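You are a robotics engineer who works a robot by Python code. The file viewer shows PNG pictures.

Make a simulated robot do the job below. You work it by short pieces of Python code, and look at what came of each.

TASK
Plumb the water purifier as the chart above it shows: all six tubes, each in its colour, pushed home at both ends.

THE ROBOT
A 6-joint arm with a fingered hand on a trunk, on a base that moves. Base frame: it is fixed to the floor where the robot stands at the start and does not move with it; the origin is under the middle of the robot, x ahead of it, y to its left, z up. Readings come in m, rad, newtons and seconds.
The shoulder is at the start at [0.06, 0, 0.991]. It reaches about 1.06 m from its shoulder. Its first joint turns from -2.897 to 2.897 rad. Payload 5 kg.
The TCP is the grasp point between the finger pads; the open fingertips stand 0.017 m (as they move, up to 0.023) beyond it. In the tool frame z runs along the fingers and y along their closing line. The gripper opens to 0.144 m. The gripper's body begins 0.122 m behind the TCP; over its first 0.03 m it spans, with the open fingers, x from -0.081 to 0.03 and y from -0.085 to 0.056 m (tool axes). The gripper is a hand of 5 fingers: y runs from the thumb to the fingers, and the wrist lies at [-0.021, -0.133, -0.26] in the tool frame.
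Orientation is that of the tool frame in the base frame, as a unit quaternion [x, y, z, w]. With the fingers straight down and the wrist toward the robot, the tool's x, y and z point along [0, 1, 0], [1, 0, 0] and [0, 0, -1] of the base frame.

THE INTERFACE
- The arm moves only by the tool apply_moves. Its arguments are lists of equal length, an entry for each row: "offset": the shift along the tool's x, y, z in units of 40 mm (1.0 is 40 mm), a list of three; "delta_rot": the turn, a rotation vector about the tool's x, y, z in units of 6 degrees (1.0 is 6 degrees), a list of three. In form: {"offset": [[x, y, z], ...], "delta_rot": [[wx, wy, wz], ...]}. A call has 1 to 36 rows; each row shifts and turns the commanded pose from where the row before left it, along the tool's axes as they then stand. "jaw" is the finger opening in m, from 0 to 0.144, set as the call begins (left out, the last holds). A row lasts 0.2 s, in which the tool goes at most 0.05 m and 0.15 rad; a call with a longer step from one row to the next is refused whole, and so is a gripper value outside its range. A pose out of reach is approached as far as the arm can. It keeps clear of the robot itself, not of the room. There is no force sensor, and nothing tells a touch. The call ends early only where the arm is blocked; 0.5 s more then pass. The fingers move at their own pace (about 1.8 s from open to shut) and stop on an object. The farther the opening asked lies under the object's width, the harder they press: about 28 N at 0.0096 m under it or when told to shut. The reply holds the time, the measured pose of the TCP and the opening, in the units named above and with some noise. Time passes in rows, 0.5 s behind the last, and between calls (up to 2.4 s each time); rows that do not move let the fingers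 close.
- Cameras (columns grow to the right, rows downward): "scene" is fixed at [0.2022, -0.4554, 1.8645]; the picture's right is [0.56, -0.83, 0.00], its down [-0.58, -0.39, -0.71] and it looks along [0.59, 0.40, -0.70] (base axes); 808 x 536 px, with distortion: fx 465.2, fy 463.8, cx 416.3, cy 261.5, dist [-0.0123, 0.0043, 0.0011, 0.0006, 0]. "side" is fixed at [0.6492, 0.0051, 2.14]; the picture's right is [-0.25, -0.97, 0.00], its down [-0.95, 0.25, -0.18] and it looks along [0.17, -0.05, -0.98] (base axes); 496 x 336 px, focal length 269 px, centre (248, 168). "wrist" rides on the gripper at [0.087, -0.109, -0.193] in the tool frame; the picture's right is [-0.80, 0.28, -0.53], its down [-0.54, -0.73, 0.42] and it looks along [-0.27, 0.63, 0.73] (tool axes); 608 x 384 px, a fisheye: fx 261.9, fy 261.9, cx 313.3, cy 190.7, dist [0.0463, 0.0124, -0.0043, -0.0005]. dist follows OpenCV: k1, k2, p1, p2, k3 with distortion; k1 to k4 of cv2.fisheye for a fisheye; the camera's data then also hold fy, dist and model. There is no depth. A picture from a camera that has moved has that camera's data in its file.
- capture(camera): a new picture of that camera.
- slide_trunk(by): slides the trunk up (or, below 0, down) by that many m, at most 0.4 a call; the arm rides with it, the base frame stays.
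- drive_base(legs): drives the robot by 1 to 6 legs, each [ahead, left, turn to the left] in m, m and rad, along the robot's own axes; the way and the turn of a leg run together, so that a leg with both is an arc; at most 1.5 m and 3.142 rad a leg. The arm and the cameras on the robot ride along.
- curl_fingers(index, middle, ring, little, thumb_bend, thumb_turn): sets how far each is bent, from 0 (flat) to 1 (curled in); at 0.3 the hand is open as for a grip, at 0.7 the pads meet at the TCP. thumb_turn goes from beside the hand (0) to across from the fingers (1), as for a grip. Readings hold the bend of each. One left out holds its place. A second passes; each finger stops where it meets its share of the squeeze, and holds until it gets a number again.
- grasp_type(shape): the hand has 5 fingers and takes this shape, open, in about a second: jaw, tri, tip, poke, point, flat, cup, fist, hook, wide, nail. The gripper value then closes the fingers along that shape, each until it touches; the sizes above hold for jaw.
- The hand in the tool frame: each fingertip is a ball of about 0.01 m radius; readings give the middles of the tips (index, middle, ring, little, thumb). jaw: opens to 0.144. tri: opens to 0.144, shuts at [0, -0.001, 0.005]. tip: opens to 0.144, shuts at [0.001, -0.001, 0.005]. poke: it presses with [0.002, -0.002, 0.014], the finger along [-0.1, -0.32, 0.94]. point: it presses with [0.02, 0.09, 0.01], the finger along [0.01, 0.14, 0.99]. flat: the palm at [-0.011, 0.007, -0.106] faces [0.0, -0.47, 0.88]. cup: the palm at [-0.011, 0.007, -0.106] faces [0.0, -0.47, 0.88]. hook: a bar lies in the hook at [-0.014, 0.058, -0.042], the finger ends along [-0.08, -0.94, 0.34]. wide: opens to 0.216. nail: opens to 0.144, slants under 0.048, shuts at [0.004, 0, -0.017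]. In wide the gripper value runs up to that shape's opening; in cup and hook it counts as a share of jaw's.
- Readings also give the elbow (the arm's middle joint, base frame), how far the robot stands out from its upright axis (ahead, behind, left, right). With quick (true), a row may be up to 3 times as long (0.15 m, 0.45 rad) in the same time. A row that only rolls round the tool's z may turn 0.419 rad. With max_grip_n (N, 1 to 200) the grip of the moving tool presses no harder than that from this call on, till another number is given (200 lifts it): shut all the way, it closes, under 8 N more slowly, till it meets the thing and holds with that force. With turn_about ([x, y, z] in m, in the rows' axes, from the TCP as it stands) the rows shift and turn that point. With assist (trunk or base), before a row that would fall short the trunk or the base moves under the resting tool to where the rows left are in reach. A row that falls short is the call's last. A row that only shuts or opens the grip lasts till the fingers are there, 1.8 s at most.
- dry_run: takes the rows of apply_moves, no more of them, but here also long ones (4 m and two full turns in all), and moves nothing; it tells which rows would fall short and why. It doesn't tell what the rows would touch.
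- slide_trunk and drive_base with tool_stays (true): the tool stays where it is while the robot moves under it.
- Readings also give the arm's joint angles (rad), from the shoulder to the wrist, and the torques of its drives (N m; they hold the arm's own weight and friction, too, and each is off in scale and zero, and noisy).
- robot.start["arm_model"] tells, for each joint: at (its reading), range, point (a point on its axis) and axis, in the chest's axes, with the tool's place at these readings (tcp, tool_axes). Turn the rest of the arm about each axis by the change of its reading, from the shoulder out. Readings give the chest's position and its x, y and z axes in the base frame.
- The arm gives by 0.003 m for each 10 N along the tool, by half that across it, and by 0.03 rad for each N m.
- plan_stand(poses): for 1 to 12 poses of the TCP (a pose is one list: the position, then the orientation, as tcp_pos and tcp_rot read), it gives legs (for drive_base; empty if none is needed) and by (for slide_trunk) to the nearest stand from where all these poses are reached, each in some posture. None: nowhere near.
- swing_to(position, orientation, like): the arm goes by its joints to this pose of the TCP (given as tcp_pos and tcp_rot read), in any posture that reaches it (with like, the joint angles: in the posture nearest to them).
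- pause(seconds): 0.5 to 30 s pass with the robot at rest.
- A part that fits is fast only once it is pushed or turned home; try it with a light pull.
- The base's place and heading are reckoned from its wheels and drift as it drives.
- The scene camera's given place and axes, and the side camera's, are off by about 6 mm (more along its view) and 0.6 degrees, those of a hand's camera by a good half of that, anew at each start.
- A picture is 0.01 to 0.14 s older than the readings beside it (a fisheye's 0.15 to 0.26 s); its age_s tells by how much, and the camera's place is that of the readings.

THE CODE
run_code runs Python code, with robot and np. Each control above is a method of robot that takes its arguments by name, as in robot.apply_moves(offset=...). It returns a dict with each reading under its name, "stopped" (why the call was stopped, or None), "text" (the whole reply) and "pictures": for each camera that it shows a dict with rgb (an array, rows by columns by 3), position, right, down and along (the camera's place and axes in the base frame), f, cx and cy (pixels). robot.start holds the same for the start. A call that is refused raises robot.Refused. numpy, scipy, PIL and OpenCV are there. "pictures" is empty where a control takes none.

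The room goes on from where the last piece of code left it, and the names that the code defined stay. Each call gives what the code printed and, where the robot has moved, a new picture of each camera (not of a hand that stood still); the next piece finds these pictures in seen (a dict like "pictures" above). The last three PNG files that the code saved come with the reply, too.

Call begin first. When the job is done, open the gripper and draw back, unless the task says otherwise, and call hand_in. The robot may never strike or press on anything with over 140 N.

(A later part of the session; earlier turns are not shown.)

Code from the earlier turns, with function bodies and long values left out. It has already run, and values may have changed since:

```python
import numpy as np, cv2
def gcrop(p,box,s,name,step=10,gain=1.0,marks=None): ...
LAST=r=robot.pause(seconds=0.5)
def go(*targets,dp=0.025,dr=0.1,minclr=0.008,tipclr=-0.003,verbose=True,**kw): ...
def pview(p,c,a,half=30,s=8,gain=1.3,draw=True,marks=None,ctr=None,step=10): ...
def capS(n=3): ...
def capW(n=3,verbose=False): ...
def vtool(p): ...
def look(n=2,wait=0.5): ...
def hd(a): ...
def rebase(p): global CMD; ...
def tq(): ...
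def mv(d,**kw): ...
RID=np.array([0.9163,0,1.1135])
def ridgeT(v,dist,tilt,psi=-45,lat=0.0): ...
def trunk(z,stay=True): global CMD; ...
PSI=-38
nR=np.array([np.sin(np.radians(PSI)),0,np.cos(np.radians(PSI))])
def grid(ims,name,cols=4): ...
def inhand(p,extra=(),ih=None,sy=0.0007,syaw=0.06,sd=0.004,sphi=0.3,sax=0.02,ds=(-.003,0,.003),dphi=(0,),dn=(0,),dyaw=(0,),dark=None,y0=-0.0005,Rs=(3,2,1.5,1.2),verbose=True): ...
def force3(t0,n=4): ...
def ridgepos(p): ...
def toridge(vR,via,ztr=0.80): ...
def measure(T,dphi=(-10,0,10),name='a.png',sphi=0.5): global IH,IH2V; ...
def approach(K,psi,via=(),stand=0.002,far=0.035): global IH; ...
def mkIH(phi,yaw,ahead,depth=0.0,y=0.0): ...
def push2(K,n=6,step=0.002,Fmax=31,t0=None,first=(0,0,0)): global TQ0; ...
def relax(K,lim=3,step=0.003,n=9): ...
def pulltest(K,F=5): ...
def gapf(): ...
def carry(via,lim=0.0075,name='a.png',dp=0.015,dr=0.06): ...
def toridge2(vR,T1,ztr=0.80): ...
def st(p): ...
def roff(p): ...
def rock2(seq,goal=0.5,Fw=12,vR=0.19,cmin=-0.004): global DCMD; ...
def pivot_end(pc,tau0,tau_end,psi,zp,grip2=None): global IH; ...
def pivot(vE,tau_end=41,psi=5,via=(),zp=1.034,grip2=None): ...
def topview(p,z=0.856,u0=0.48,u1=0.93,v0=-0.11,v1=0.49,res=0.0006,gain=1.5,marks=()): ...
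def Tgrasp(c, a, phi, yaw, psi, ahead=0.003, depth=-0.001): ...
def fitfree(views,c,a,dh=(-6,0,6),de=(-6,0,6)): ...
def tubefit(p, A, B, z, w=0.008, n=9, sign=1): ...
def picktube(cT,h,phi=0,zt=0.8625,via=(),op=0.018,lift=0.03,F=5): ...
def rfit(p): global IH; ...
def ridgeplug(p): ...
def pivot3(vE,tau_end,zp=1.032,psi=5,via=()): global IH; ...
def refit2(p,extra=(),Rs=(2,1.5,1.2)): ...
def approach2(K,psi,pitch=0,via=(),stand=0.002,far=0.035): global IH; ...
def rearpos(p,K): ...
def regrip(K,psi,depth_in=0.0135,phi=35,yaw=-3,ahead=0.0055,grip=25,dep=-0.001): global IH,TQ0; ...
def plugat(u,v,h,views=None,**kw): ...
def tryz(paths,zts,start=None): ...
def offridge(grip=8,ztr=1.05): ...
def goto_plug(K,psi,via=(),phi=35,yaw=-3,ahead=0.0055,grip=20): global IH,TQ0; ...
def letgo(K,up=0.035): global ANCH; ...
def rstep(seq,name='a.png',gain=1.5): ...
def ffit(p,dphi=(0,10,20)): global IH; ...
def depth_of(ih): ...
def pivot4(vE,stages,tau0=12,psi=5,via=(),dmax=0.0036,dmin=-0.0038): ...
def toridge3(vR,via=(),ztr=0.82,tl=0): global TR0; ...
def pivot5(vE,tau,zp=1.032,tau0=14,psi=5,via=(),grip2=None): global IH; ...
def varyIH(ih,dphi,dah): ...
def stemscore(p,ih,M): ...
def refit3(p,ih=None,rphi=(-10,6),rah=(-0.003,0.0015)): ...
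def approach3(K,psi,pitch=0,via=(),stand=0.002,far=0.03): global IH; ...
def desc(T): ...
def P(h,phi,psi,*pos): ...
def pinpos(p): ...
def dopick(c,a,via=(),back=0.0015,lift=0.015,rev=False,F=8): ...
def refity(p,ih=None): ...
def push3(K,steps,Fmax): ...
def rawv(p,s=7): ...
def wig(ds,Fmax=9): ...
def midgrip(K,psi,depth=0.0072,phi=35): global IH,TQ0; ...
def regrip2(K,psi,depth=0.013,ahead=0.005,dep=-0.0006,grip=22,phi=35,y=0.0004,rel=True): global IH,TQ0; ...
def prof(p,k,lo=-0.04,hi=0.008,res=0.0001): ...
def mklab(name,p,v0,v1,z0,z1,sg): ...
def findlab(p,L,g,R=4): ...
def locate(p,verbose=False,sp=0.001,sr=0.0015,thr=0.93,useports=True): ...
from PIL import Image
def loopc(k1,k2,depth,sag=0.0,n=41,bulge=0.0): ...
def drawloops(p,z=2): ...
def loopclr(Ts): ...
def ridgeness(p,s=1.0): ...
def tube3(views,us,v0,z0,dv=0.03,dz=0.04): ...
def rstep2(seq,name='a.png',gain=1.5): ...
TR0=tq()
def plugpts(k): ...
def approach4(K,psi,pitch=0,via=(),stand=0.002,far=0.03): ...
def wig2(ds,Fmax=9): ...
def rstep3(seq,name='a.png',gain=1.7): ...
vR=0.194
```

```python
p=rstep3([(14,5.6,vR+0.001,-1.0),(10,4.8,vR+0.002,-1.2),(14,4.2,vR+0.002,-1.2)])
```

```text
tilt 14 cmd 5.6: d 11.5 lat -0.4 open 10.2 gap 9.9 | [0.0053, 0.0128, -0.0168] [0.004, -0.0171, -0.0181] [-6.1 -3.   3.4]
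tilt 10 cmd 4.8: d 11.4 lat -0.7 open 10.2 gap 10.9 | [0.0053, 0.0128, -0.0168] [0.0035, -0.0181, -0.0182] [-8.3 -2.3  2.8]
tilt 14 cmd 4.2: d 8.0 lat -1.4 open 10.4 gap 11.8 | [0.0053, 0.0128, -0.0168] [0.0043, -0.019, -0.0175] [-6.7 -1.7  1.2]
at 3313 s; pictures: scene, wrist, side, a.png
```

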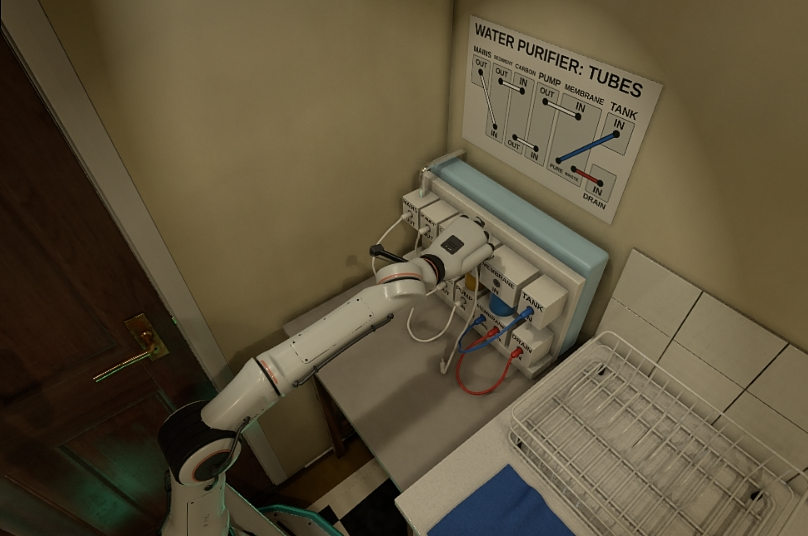

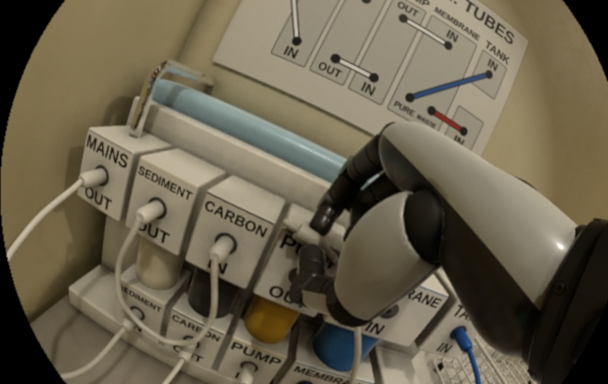

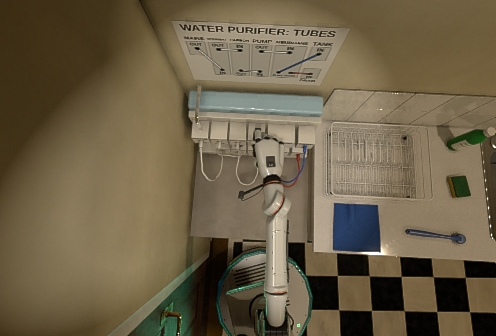

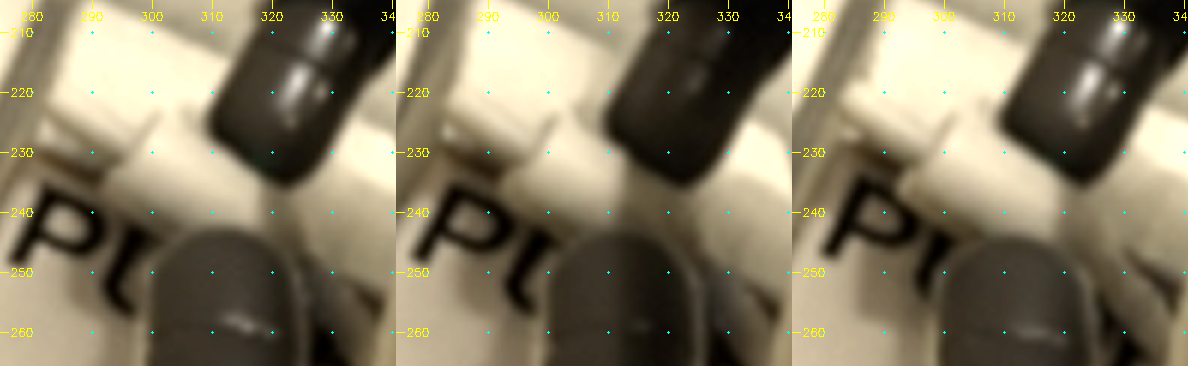

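```python
p=capW(5);ims=[];M=vtool(p)
for g in (mkIH(12,10,0.006,0.001,-0.002),mkIH(0,5,0.006,0.004,-0.001),mkIH(-8,0,0.005,0.004,-0.001)):
    ih,c,a=inhand(p,ih=g,dphi=(-5,5),ds=(-.001,.001),dn=(-.001,.001),sphi=.3,syaw=.2,sy=.002,y0=-0.0015,Rs=(2,1.5,1.2));ims.append(pview(p,c,a,30,6,gain=1.6))
    for s in (-0.0135,0,0.0135):
        x=c+a*s-RID;print('   ',s,'n %.1f lat %.1f'%(x@nR*1000,x@np.array([nR[2],0,-nR[0]])*1000),end='')
    print()
grid(ims+[gcrop(p,(275,205,341,266),6,None,gain=1.3)],'a.png',4)
```

```text
in hand c [  9.9  -2.8 -16.6] phi 6.5 yaw 6.8 depth -0.3 ahead 6.1 score 31.2
    -0.0135 n 7.4 lat -5.3    0 n 9.1 lat -3.7    0.0135 n 10.8 lat -2.1
in hand c [  9.4  -1.8 -15.1] phi 6.5 yaw 8.1 depth 1.3 ahead 5.8 score 32.1
    -0.0135 n 5.8 lat -4.6    0 n 7.5 lat -2.7    0.0135 n 9.2 lat -0.8
in hand c [  9.4  -1.8 -15.1] phi 5.9 yaw 7.9 depth 1.3 ahead 5.8 score 32.6
    -0.0135 n 5.7 lat -4.6    0 n 7.5 lat -2.7    0.0135 n 9.4 lat -0.9
at 3313 s; pictures: a.png
```

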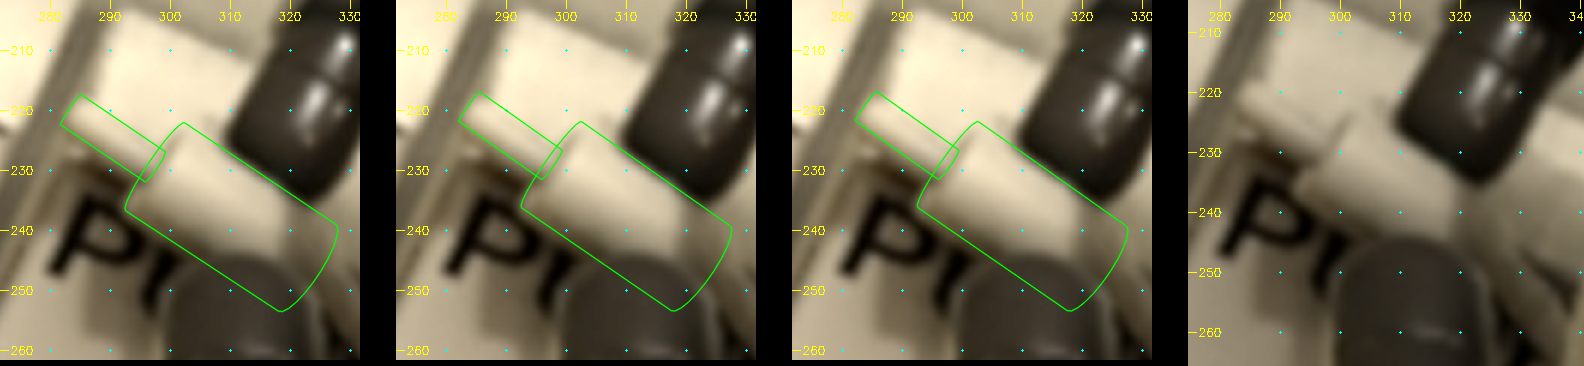

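```python
IH=mkIH(6,6,0.0058,0.0013,-0.001);p=rstep2([(12,8,vR+0.002,-1.2),(10,12,vR+0.002,0.0),(10,15,vR+0.002,0.8)]);print(force3(TR0,1)[0])
```

```text
tilt 12 cmd 8.0: d 9.6 lat -1.9 v 195.6 open 9.6 gap 10.3 | [0.0052, 0.0125, -0.0164] [0.0035, -0.0178, -0.0182] in hand c [  8.9  -2.  -15.1] phi -1.0 yaw 3.1 depth 2.0 ahead 5.3 score 32.1
tilt 10 cmd 12.0: d 11.6 lat -0.2 v 196.5 open 9.8 gap 13.2 | [0.0051, 0.0153, -0.016] [0.0029, -0.0179, -0.0188] in hand c [  8.2  -0.4 -13.8] phi -0.3 yaw 3.0 depth 3.3 ahead 4.7 score 31.6
tilt 10 cmd 15.0: d 14.6 lat -0.5 v 195.6 open 8.9 gap 11.7 | [0.0036, 0.0138, -0.0166] [0.0029, -0.0179, -0.0188] in hand c [ 10.   -1.3 -15.8] phi 3.8 yaw 6.6 depth 0.8 ahead 6.4 score 27.1
[-0.9 -1.  -0.2]
at 3322 s; pictures: scene, wrist, side, a.png
```

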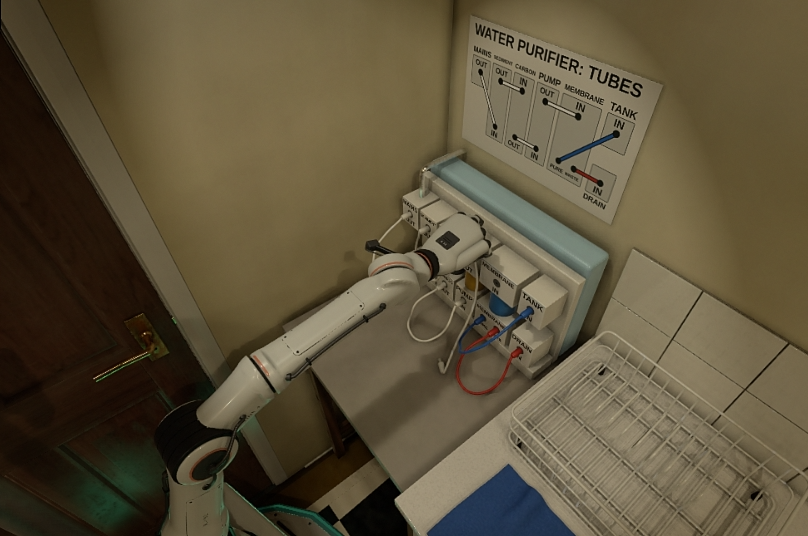

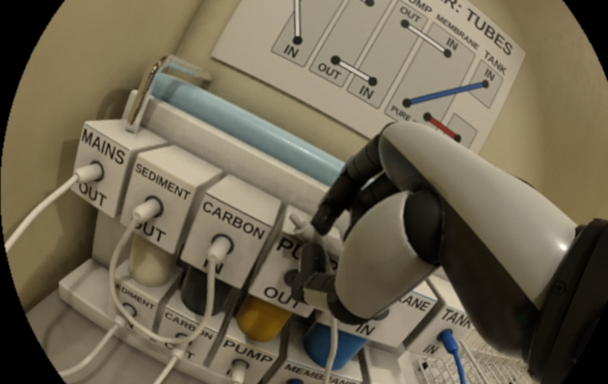

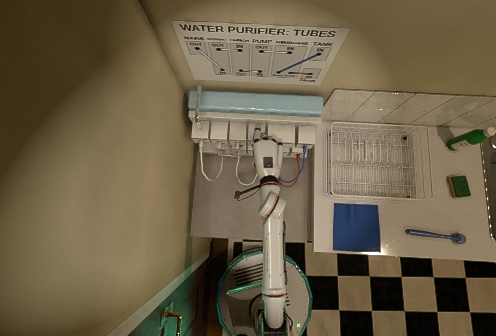

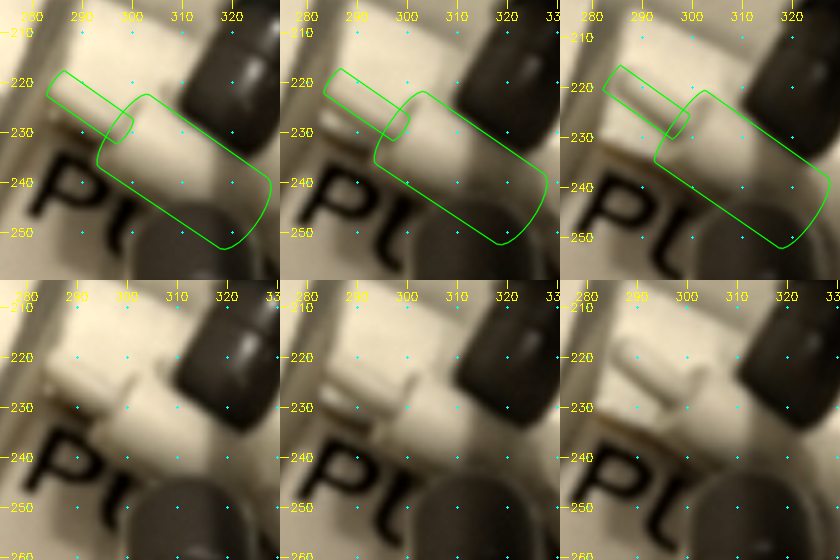

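```python
vR=0.193;TR0=tq();p=rstep3([(0,14,vR,1.5),(0,11.5,vR,1.5),(0,9.5,vR,1.3),(0,7.6,vR,1.0)])
```

```text
tilt 0 cmd 14.0: d 15.5 lat 1.4 open 8.5 gap 9.0 | [0.0051, 0.0129, -0.0175] [0.0035, -0.0161, -0.0181] [-2.4  1.2  0.9]
tilt 0 cmd 11.5: d 15.0 lat 1.6 open 8.7 gap 9.0 | [0.0051, 0.0129, -0.0175] [0.0035, -0.0161, -0.0181] [-3.6  1.3  1.4]
tilt 0 cmd 9.5: d 14.3 lat 1.5 open 9.2 gap 9.0 | [0.0051, 0.0129, -0.0175] [0.0035, -0.0161, -0.0181] [-6.4  1.6  4.4]
tilt 0 cmd 7.6: d 14.0 lat 1.2 open 9.5 gap 8.8 | [0.0051, 0.0129, -0.0175] [0.0032, -0.0159, -0.0187] [-7.   1.6  5.6]
at 3330 s; pictures: scene, wrist, side, a.png
```

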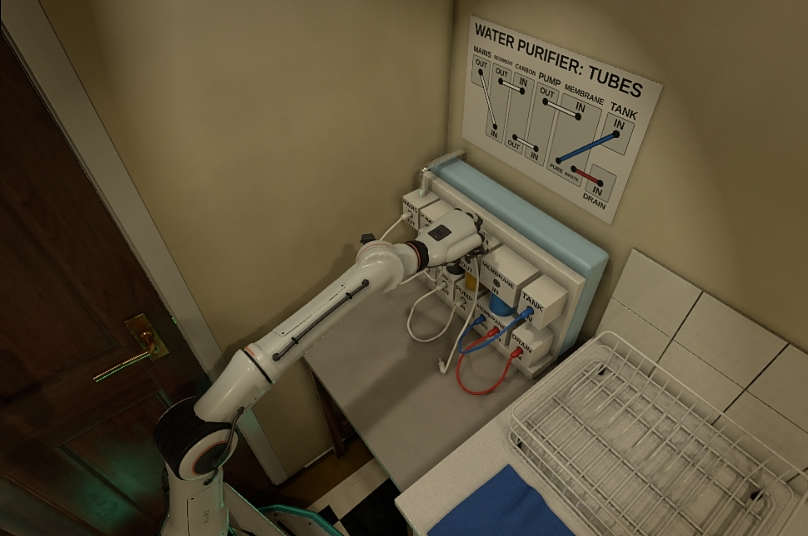

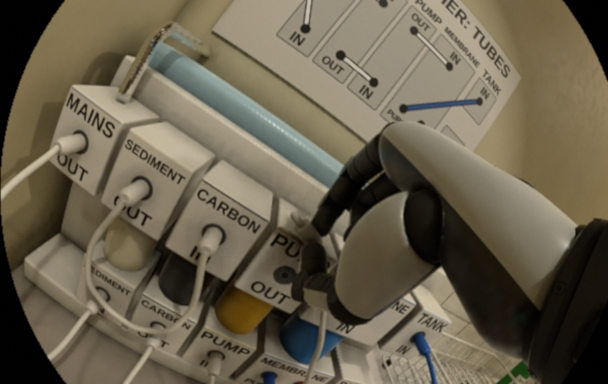

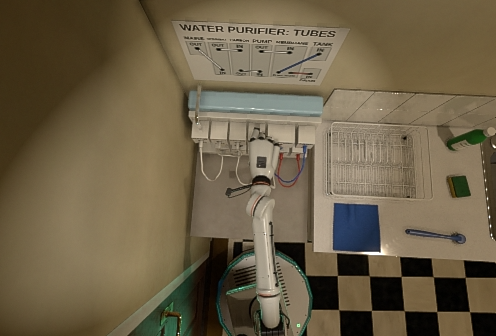

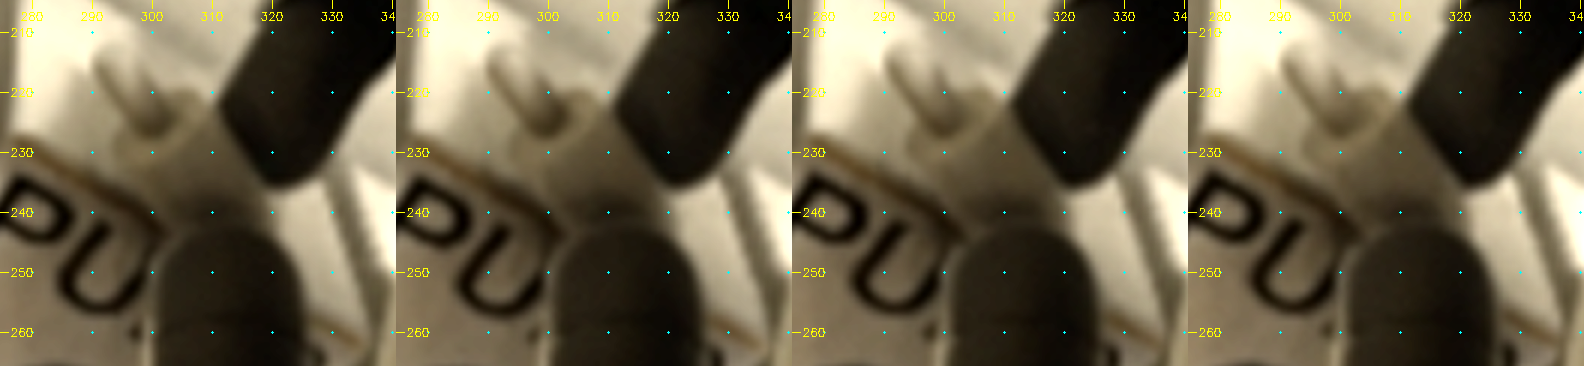

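```python
p=rstep3([(0,11,vR+0.001,1.8),(0,11,vR+0.004,2.0),(0,10,vR+0.007,2.0),(0,9,vR+0.009,2.0)])
```

```text
tilt 0 cmd 11.0: d 14.7 lat 1.7 open 9.2 gap 8.6 | [0.0051, 0.0129, -0.0175] [0.0034, -0.0157, -0.0177] [-3.7  1.2  2.6]
tilt 0 cmd 11.0: d 14.7 lat 2.1 open 9.2 gap 8.6 | [0.0051, 0.0129, -0.0175] [0.0034, -0.0157, -0.0177] [-3.4 -0.   2.6]
tilt 0 cmd 10.0: d 14.4 lat 2.2 open 9.3 gap 10.1 | [0.0051, 0.0129, -0.0175] [0.0027, -0.0172, -0.018] [-4.1 -0.   3. ]
tilt 0 cmd 9.0: d 13.8 lat 2.2 open 9.3 gap 10.1 | [0.0051, 0.0129, -0.0175] [0.0027, -0.0172, -0.018] [-4.6 -0.3  3.6]
at 3338 s; pictures: scene, wrist, side, a.png
```

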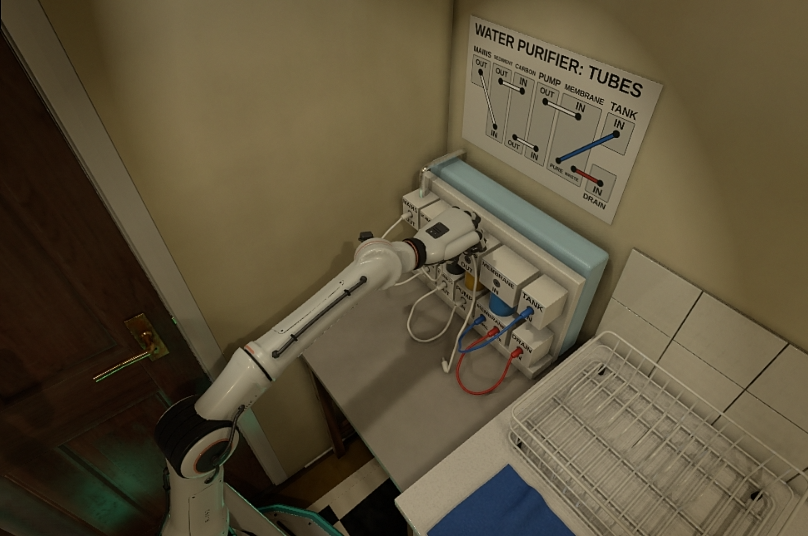

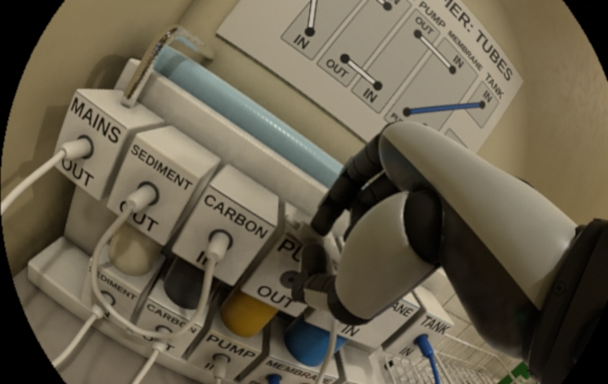

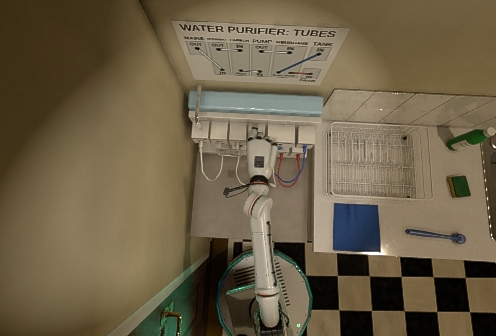

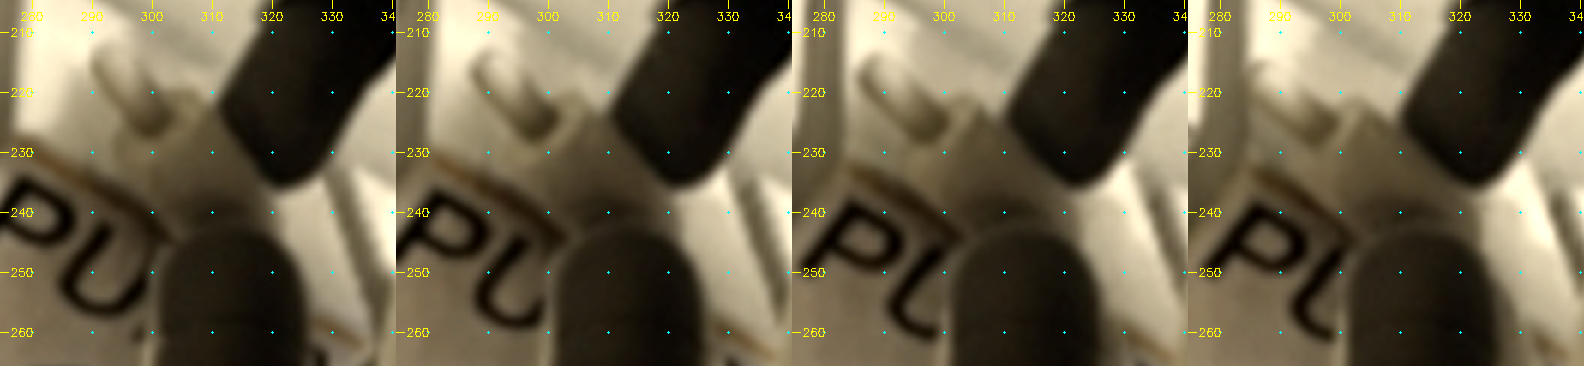

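```python
p=rstep3([(0,8,vR+0.012,1.8),(0,6.5,vR+0.014,1.5),(6,5.5,vR+0.015,1.2)])
```

```text
tilt 0 cmd 8.0: d 8.3 lat 2.1 open 8.3 gap 8.4 | [0.0051, 0.0129, -0.0175] [0.0028, -0.0155, -0.0178] [-1.2  1.1  1.7]
tilt 0 cmd 6.5: d 7.9 lat 1.4 open 8.3 gap 8.4 | [0.0051, 0.0129, -0.0175] [0.0028, -0.0155, -0.0178] [0.8 0.8 2. ]
tilt 6 cmd 5.5: d 6.2 lat 1.4 open 6.6 gap 4.9 | [0.0049, 0.0113, -0.0172] [0.0028, -0.0136, -0.0182] [-1.3 -0.3  3. ]
deep enough
at 3344 s; pictures: scene, wrist, side, a.png
```

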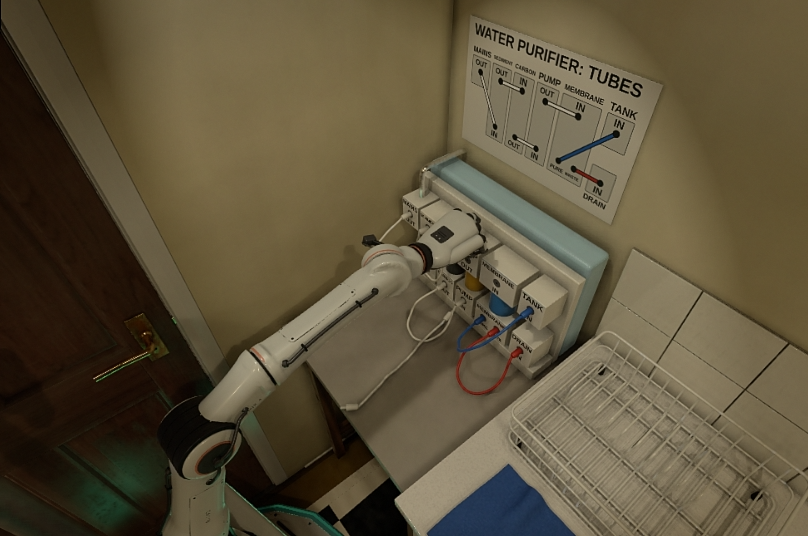

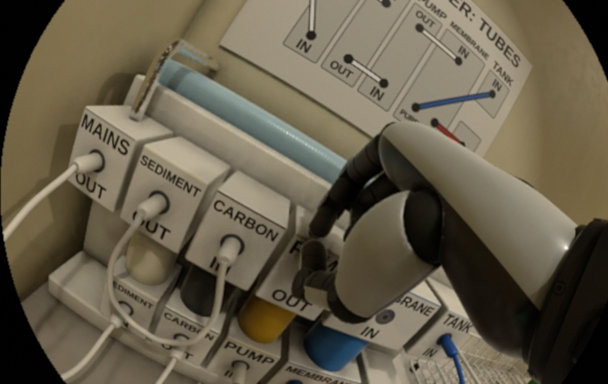

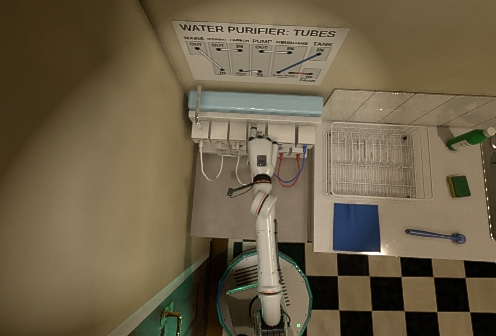

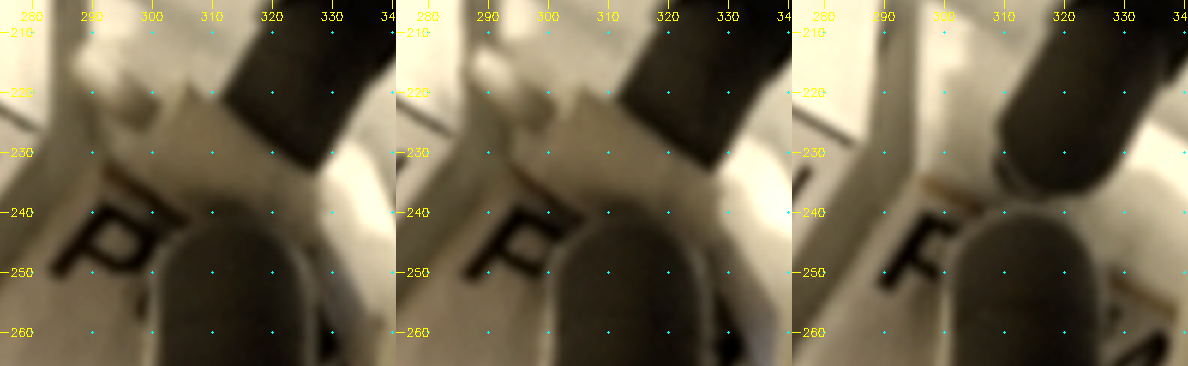

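```python
mv(nR*0.012,dp=0.004,minclr=-0.015,tipclr=-0.02);mv(nR*0.03,dp=0.01);go(P(75,25,-22,.84,.19,1.17),verbose=False,jaw=0.022,max_grip_n=10);trunk(0.97);go(P(50,20,0,0.72,0.20,1.12),verbose=False);p=capW(3);rebase(p);ps=capS(6)
Image.fromarray(topview(ps)).save('a.png');Image.fromarray(topview(p,u0=0.5,u1=0.93,v0=0.0,v1=0.40,res=0.0005)).save('b.png')
```

```text
trunk 0.9652 [0.848 0.192 1.154] [0.244, 0.04, 0.0, 1.628, 0.035, 0.426, 0.187]
at 3352 s; pictures: scene, wrist, side, a.png, b.png
```

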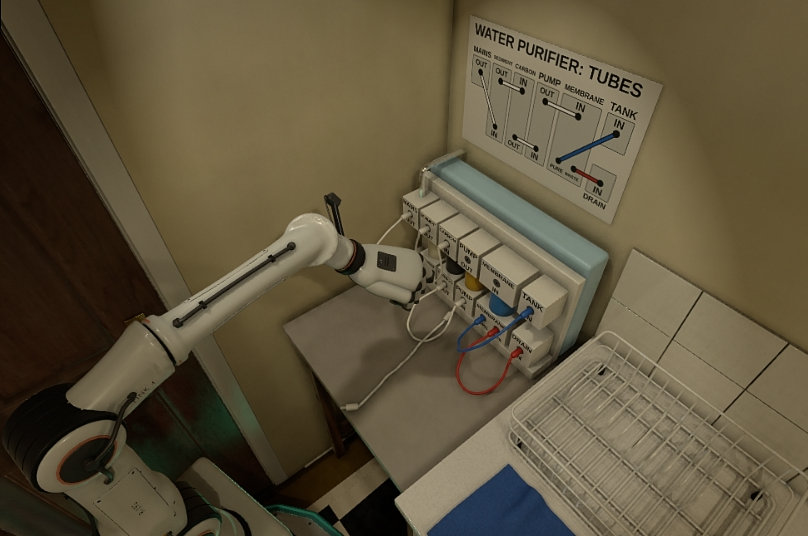

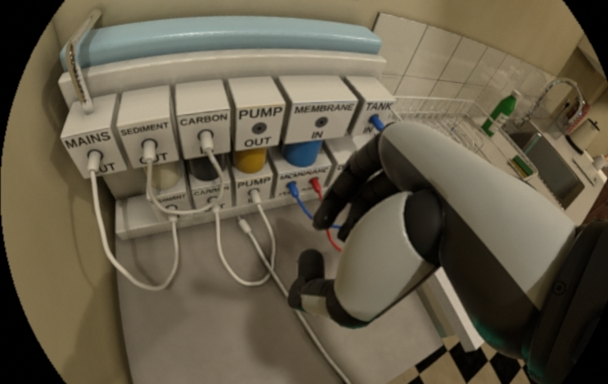

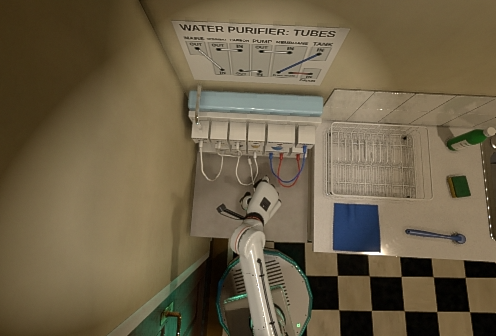

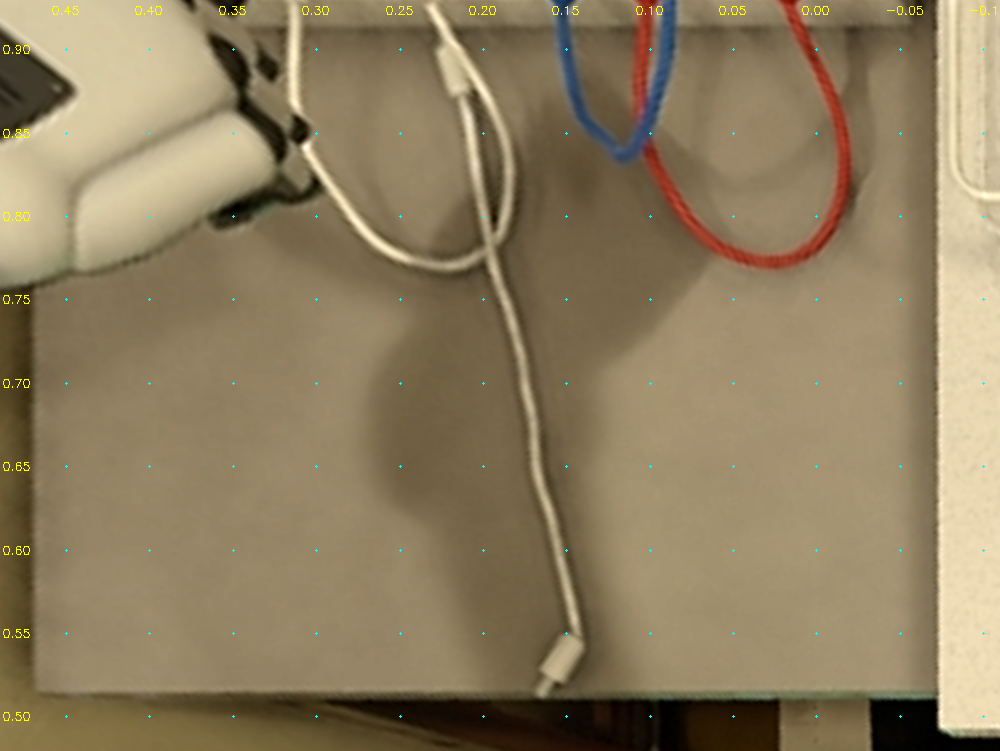

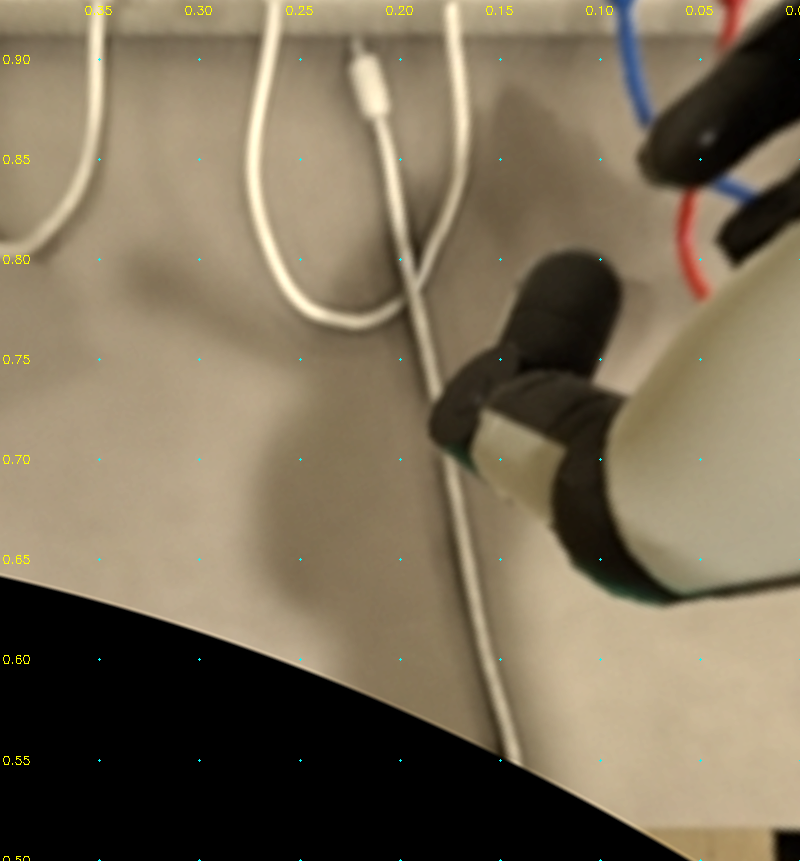

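```python
c,a=plugat(0.533,0.152,147,views=[ps])
print('plug');tryz([P(100,5,0,0.60,0.16,1.05),P(147,0,0,0.54,0.15,0.97),P(hd(a),0,0,c[0],c[1],0.862)],(0.9,0.95,1.0,1.07))
m,e=tubefit(ps,(0.56,0.146),(0.63,0.161),0.8533);print(m,e,hd(e))
print('tube');tryz([P(100,5,0,0.62,0.16,1.05),P(192,0,0,0.59,0.15,0.97),P(192,0,0,0.59,0.152,0.862)],(0.95,1.0,1.07))
```

```text
fit c [535.  151.7 857.8] head 148.3 elev -0.0 score 54.7
plug
0.9 slide err 0.0000 {'err': 0.0, 'margin': 0.31, 'maxdq': 0.1, 'minq6': 1.08, 'q': array([ 0.5 , -0.23,  2.26,  0.42,  1.16, -1.91]), 'tips': (0.0017, 'itip', 'table', 37), 'body': (0.0087, 'iDIP', 'table', 37)}
0.95 slide err 0.0000 {'err': 0.0, 'margin': 0.23, 'maxdq': 0.11, 'minq6': 0.93, 'q': array([ 0.5 , -0.16,  2.33,  0.53,  1.04, -1.99]), 'tips': (0.0017, 'itip', 'table', 37), 'body': (0.0087, 'iDIP', 'table', 37)}
1.0 slide err 0.0000 {'err': 0.0, 'margin': 0.18, 'maxdq': 0.12, 'minq6': 0.79, 'q': array([ 0.5 , -0.06,  2.38,  0.66,  0.93, -2.1 ]), 'tips': (0.0017, 'itip', 'table', 37), 'body': (0.0087, 'iDIP', 'table', 37)}
1.07 slide err 0.0000 {'err': 0.0, 'margin': 0.14, 'maxdq': 0.14, 'minq6': 0.58, 'q': array([ 0.5 ,  0.1 ,  2.43,  0.89,  0.8 , -2.33]), 'tips': (0.0017, 'itip', 'table', 37), 'body': (0.0087, 'iDIP', 'table', 37)}
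[0.59461646 0.15528984 0.8533    ] [0.97297093 0.23092764 0.        ] 13.351692006354753
tube
0.95 slide err 0.0000 {'err': 0.0, 'margin': 0.37, 'maxdq': 0.11, 'minq6': 0.93, 'q': array([ 0.44,  0.25,  1.86,  0.15,  1.58, -2.63]), 'tips': (0.0017, 'itip', 'table', 50), 'body': (0.0087, 'iDIP', 'table', 50)}
1.0 slide err 0.0000 {'err': 0.0, 'margin': 0.35, 'maxdq': 0.12, 'minq6': 0.78, 'q': array([ 0.44,  0.32,  1.91,  0.22,  1.47, -2.65]), 'tips': (0.0017, 'itip', 'table', 50), 'body': (0.0087, 'iDIP', 'table', 50)}
1.07 slide err 0.0000 {'err': 0.0, 'margin': 0.3, 'maxdq': 0.14, 'minq6': 0.57, 'q': array([ 0.44,  0.44,  1.94,  0.31,  1.32, -2.7 ]), 'tips': (0.0017, 'itip', 'table', 50), 'body': (0.0087, 'iDIP', 'table', 50)}
at 3352 s; pictures: none, as the robot has not moved
```

```python
pre=[P(100,5,0,0.61,0.16,1.06),P(148,0,0,0.545,0.15,0.97)];Tg=P(hd(a),0,0,c[0],c[1],0.862)
via=[P(146,6,0,0.545,0.155,0.90),P(135,12,0,0.575,0.16,0.99),P(115,18,0,0.63,0.17,1.08),P(90,26,0,0.70,0.185,1.16),P(70,34,-3,0.765,0.195,1.22),P(60,38,-5,0.80,0.195,1.28)]
tryz(pre+[Tg]+via,(0.92,0.95));trunk(0.93);p,c,a=dopick(c,a,via=pre,back=0.0025,lift=0.004,F=8.5);print(gapf())
```

```text
0.92 slide err 0.0000 {'err': 0.0, 'margin': 0.28, 'maxdq': 0.1, 'minq6': 1.03, 'q': array([ 0.24,  0.08,  1.15, -0.25,  1.12,  0.48]), 'tips': (0.0017, 'itip', 'table', 38), 'body': (0.0087, 'iDIP', 'table', 38)}
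0.95 slide err 0.0000 {'err': 0.0, 'margin': 0.23, 'maxdq': 0.1, 'minq6': 0.95, 'q': array([ 0.24,  0.04,  1.28, -0.22,  1.02,  0.51]), 'tips': (0.0017, 'itip', 'table', 38), 'body': (0.0087, 'iDIP', 'table', 38)}
trunk 0.9352 [0.721 0.201 1.105] [0.038, -0.096, 0.0, 1.641, -0.738, 1.162, 0.888]
at [0.5405 0.1503 0.8956] err mm/deg [0.1 1.3 0.6] [ 0.23 -0.03 -0.34] open 0.0253
fit c [537.1 151.5 857.8] head 148.1 elev 0.0 score 39.3
ports 7 diff [ 2.1 -0.2 -0. ]
servo 2 left mm [0.8 1.1 0.6] deg [-0.33  0.16  0.1 ] ports 5
down 7 F 8.7 seen [-0.7  0.2 -0.5]
shut open 0.0139 idx [0.0049, 0.0147, -0.0178] th [0.0033, -0.0172, -0.0186] tq [0.41, -9.51, -1.06, -9.77, 0.41, 0.19, -0.03]
held? open 0.0105 idx [0.0049, 0.0144, -0.0156] th [0.0028, -0.0165, -0.0178] tq [-0.28, -13.07, -0.68, -14.07, 2.1, 0.88, 0.1]
10.900000000000002
at 3379 s; pictures: scene, wrist, side, b.png, a.png
```

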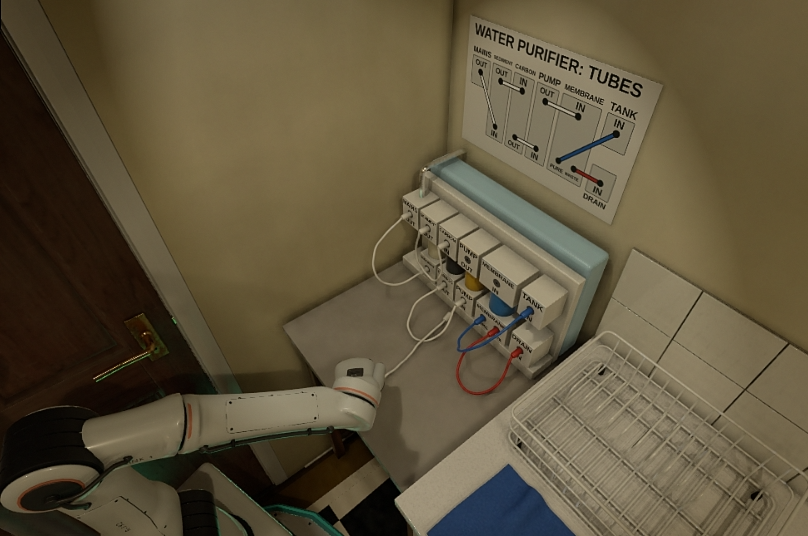

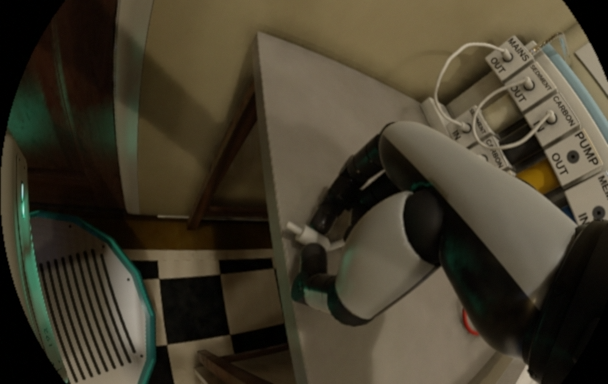

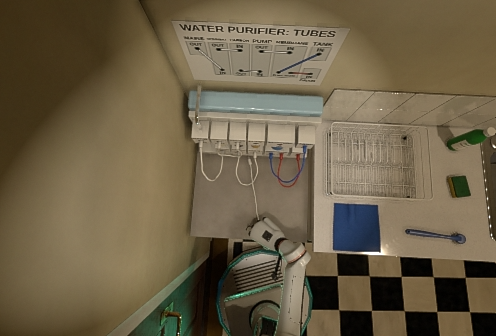

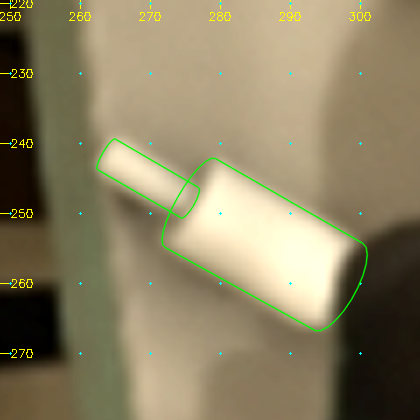

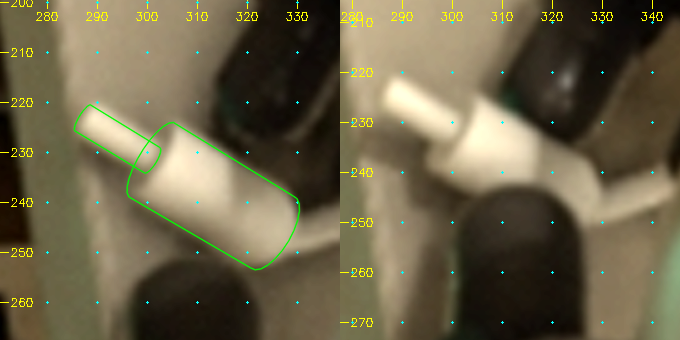

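```python
via=[P(146,8,0,0.548,0.155,0.90),P(135,16,0,0.585,0.16,0.99),P(115,22,0,0.645,0.17,1.08),P(90,28,0,0.72,0.185,1.15),P(72,34,-3,0.785,0.20,1.21),P(62,38,-5,0.82,0.205,1.27)]
tryz(via,(0.93,));ok=carry(via,dp=0.012);print(ok)
```

```text
0.93 slide err 0.0000 {'err': 0.0, 'margin': 0.33, 'maxdq': 0.09, 'minq6': 1.05, 'q': array([ 0.24,  0.13,  1.15, -0.2 ,  1.07,  0.46]), 'tips': (0.0211, 'itip', 'table', 0), 'body': (0.0282, 'iDIP', 'table', 0)}
open 0.0105 gap 10.9 [0.549 0.155 0.883]
open 0.0096 gap 10.8 [0.584 0.161 0.973]
open 0.0096 gap 10.8 [0.644 0.173 1.063]
open 0.0099 gap 10.9 [0.72  0.19  1.133]
open 0.0099 gap 10.9 [0.788 0.206 1.194]
open 0.0099 gap 10.9 [0.825 0.211 1.255]
True
at 3392 s; pictures: scene, wrist, side, a.png
```

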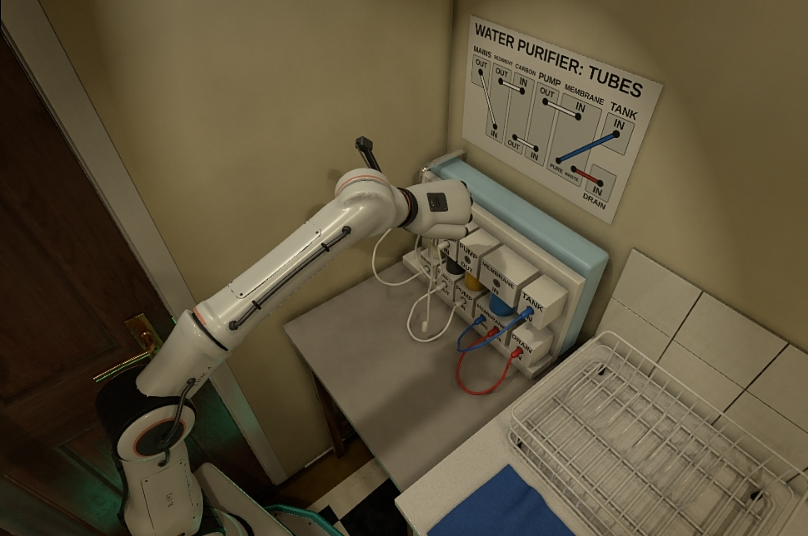

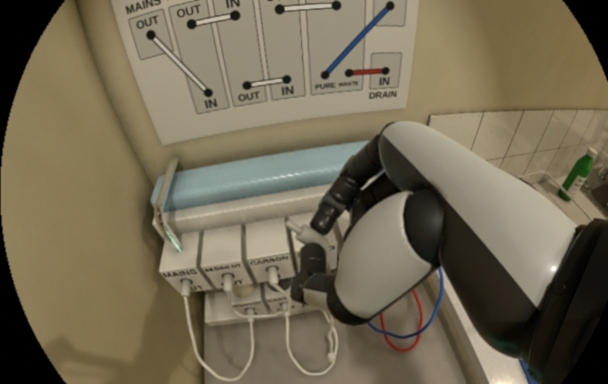

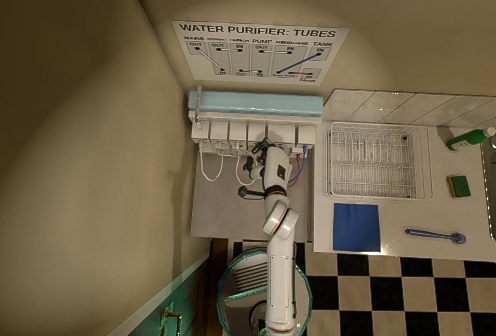

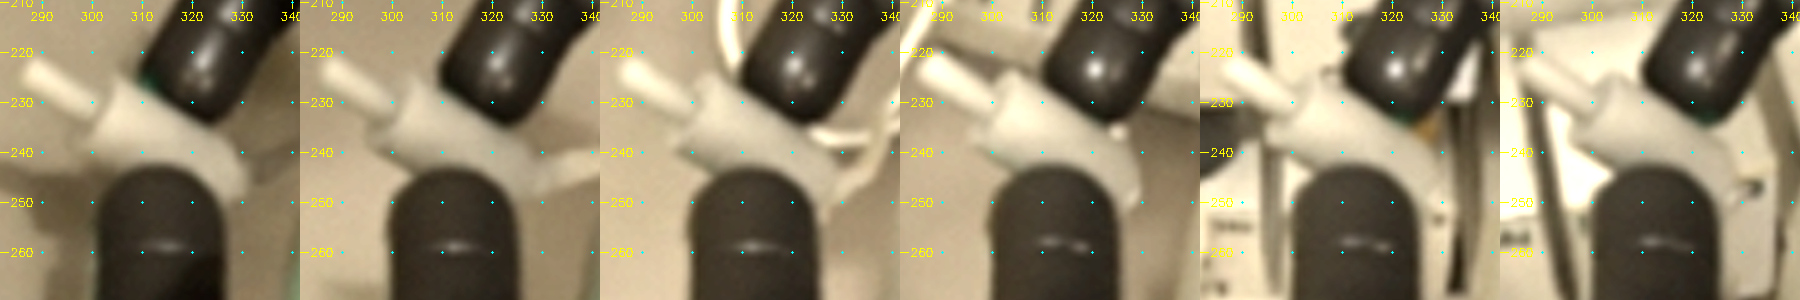

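```python
vR=0.186
via2=[P(60,36,-5,.83,.165,1.27),P(68,30,-15,.845,.17,1.215),P(80,20,-28,.865,.18,1.17)]
tryz(via2+[ridgeT(vR,0.05,8,PSI),ridgeT(vR,0.028,0,PSI),ridgeT(vR,0.007,0,PSI),ridgeT(vR,0.006,15,PSI)],(0.81,))
p=toridge3(vR,via2,ztr=0.81,tl=0);IH=mkIH(0,0,0.0025,0.004);print(ridgepos(p),p['nports']);grid([rfit(p),gcrop(p,(275,205,341,266),6,None,gain=1.6)],'a.png')
```

```text
0.81 slide err 0.0111 {'err': 0.0236, 'margin': 0.41, 'maxdq': 0.19, 'minq6': 0.4, 'q': array([ 0.29,  0.21,  1.29,  0.46,  0.43, -0.48]), 'tips': (0.0088, 'itip', 'pur', 27), 'body': (0.028, 'iDIP', 'pur', 27)}
Traceback (most recent call last):
  File "code403", line 4, in <module>
    p=toridge3(vR,via2,ztr=0.81,tl=0);IH=mkIH(0,0,0.0025,0.004);print(ridgepos(p),p['nports']);grid([rfit(p),gcrop(p,(275,205,341,266),6,None,gain=1.6)],'a.png')
  File "code191", line 6, in toridge3
    trunk(ztr);go(*via,ridgeT(vR,0.05,tl+8,PSI),ridgeT(vR,0.028,tl,PSI),dp=0.02,dr=0.08,verbose=False);p=look(1);rebase(p)
    ~~~~~^^^^^
  File "code45", line 9, in trunk
    q,e=ik(np.linalg.inv(Cat(zz))@M,q);assert e<1e-3 and margin(q)>0.08,('trunk',zz,q,e)
                                              ^^^^^^^^^^^^^^^^^^^^^^^^^
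AssertionError: ('trunk', np.float64(0.81), array([ 0.24128162,  0.39769394,  0.        ,  0.44744824, -0.38685883,
        1.59776461,  0.31020294]), np.float64(0.011203568257363423))
at 3392 s; pictures: none, as the robot has not moved
```

```python
ok=carry(via2[:2],name='b.png');tryz(via2[2:]+[ridgeT(vR,0.05,8,PSI),ridgeT(vR,0.028,0,PSI)],(0.81,))
p=toridge3(vR,via2[2:],ztr=0.81,tl=0);IH=mkIH(0,0,0.0025,0.004);print(ridgepos(p),p['nports']);grid([rfit(p),gcrop(p,(275,205,341,266),6,None,gain=1.6)],'a.png')
```

```text
open 0.0101 gap 10.3 [0.835 0.17  1.254]
open 0.0097 gap 11.0 [0.851 0.173 1.199]
0.81 slide err 0.0000 {'err': 0.0, 'margin': 0.82, 'maxdq': 0.15, 'minq6': 0.47, 'q': array([ 0.17,  0.17,  1.27, -0.46,  0.48,  0.22]), 'tips': (0.0259, 'ttip', 'pur', 13), 'body': (0.045, 'iDIP', 'pur', 13)}
trunk 0.8092 [0.85  0.174 1.199] [0.281, 0.286, 0.0, 0.771, -0.271, 1.246, 0.18]
servo 1 left mm [ 0.3 -0.3  0.5] deg [-0.15  0.41 -0.09] ports 6
open 0.0097 idx [0.0049, 0.0144, -0.016] th [0.0033, -0.0166, -0.0175] tq [-0.54, -25.41, -1.07, -18.33, -0.32, -3.08, 0.1] 11.0
(17.8, -0.7) 6
in hand c [  6.1  -0.4 -12.3] phi -2.8 yaw 1.1 depth 4.8 ahead 2.4 score 32.6
at 3408 s; pictures: scene, wrist, side, b.png, a.png
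```

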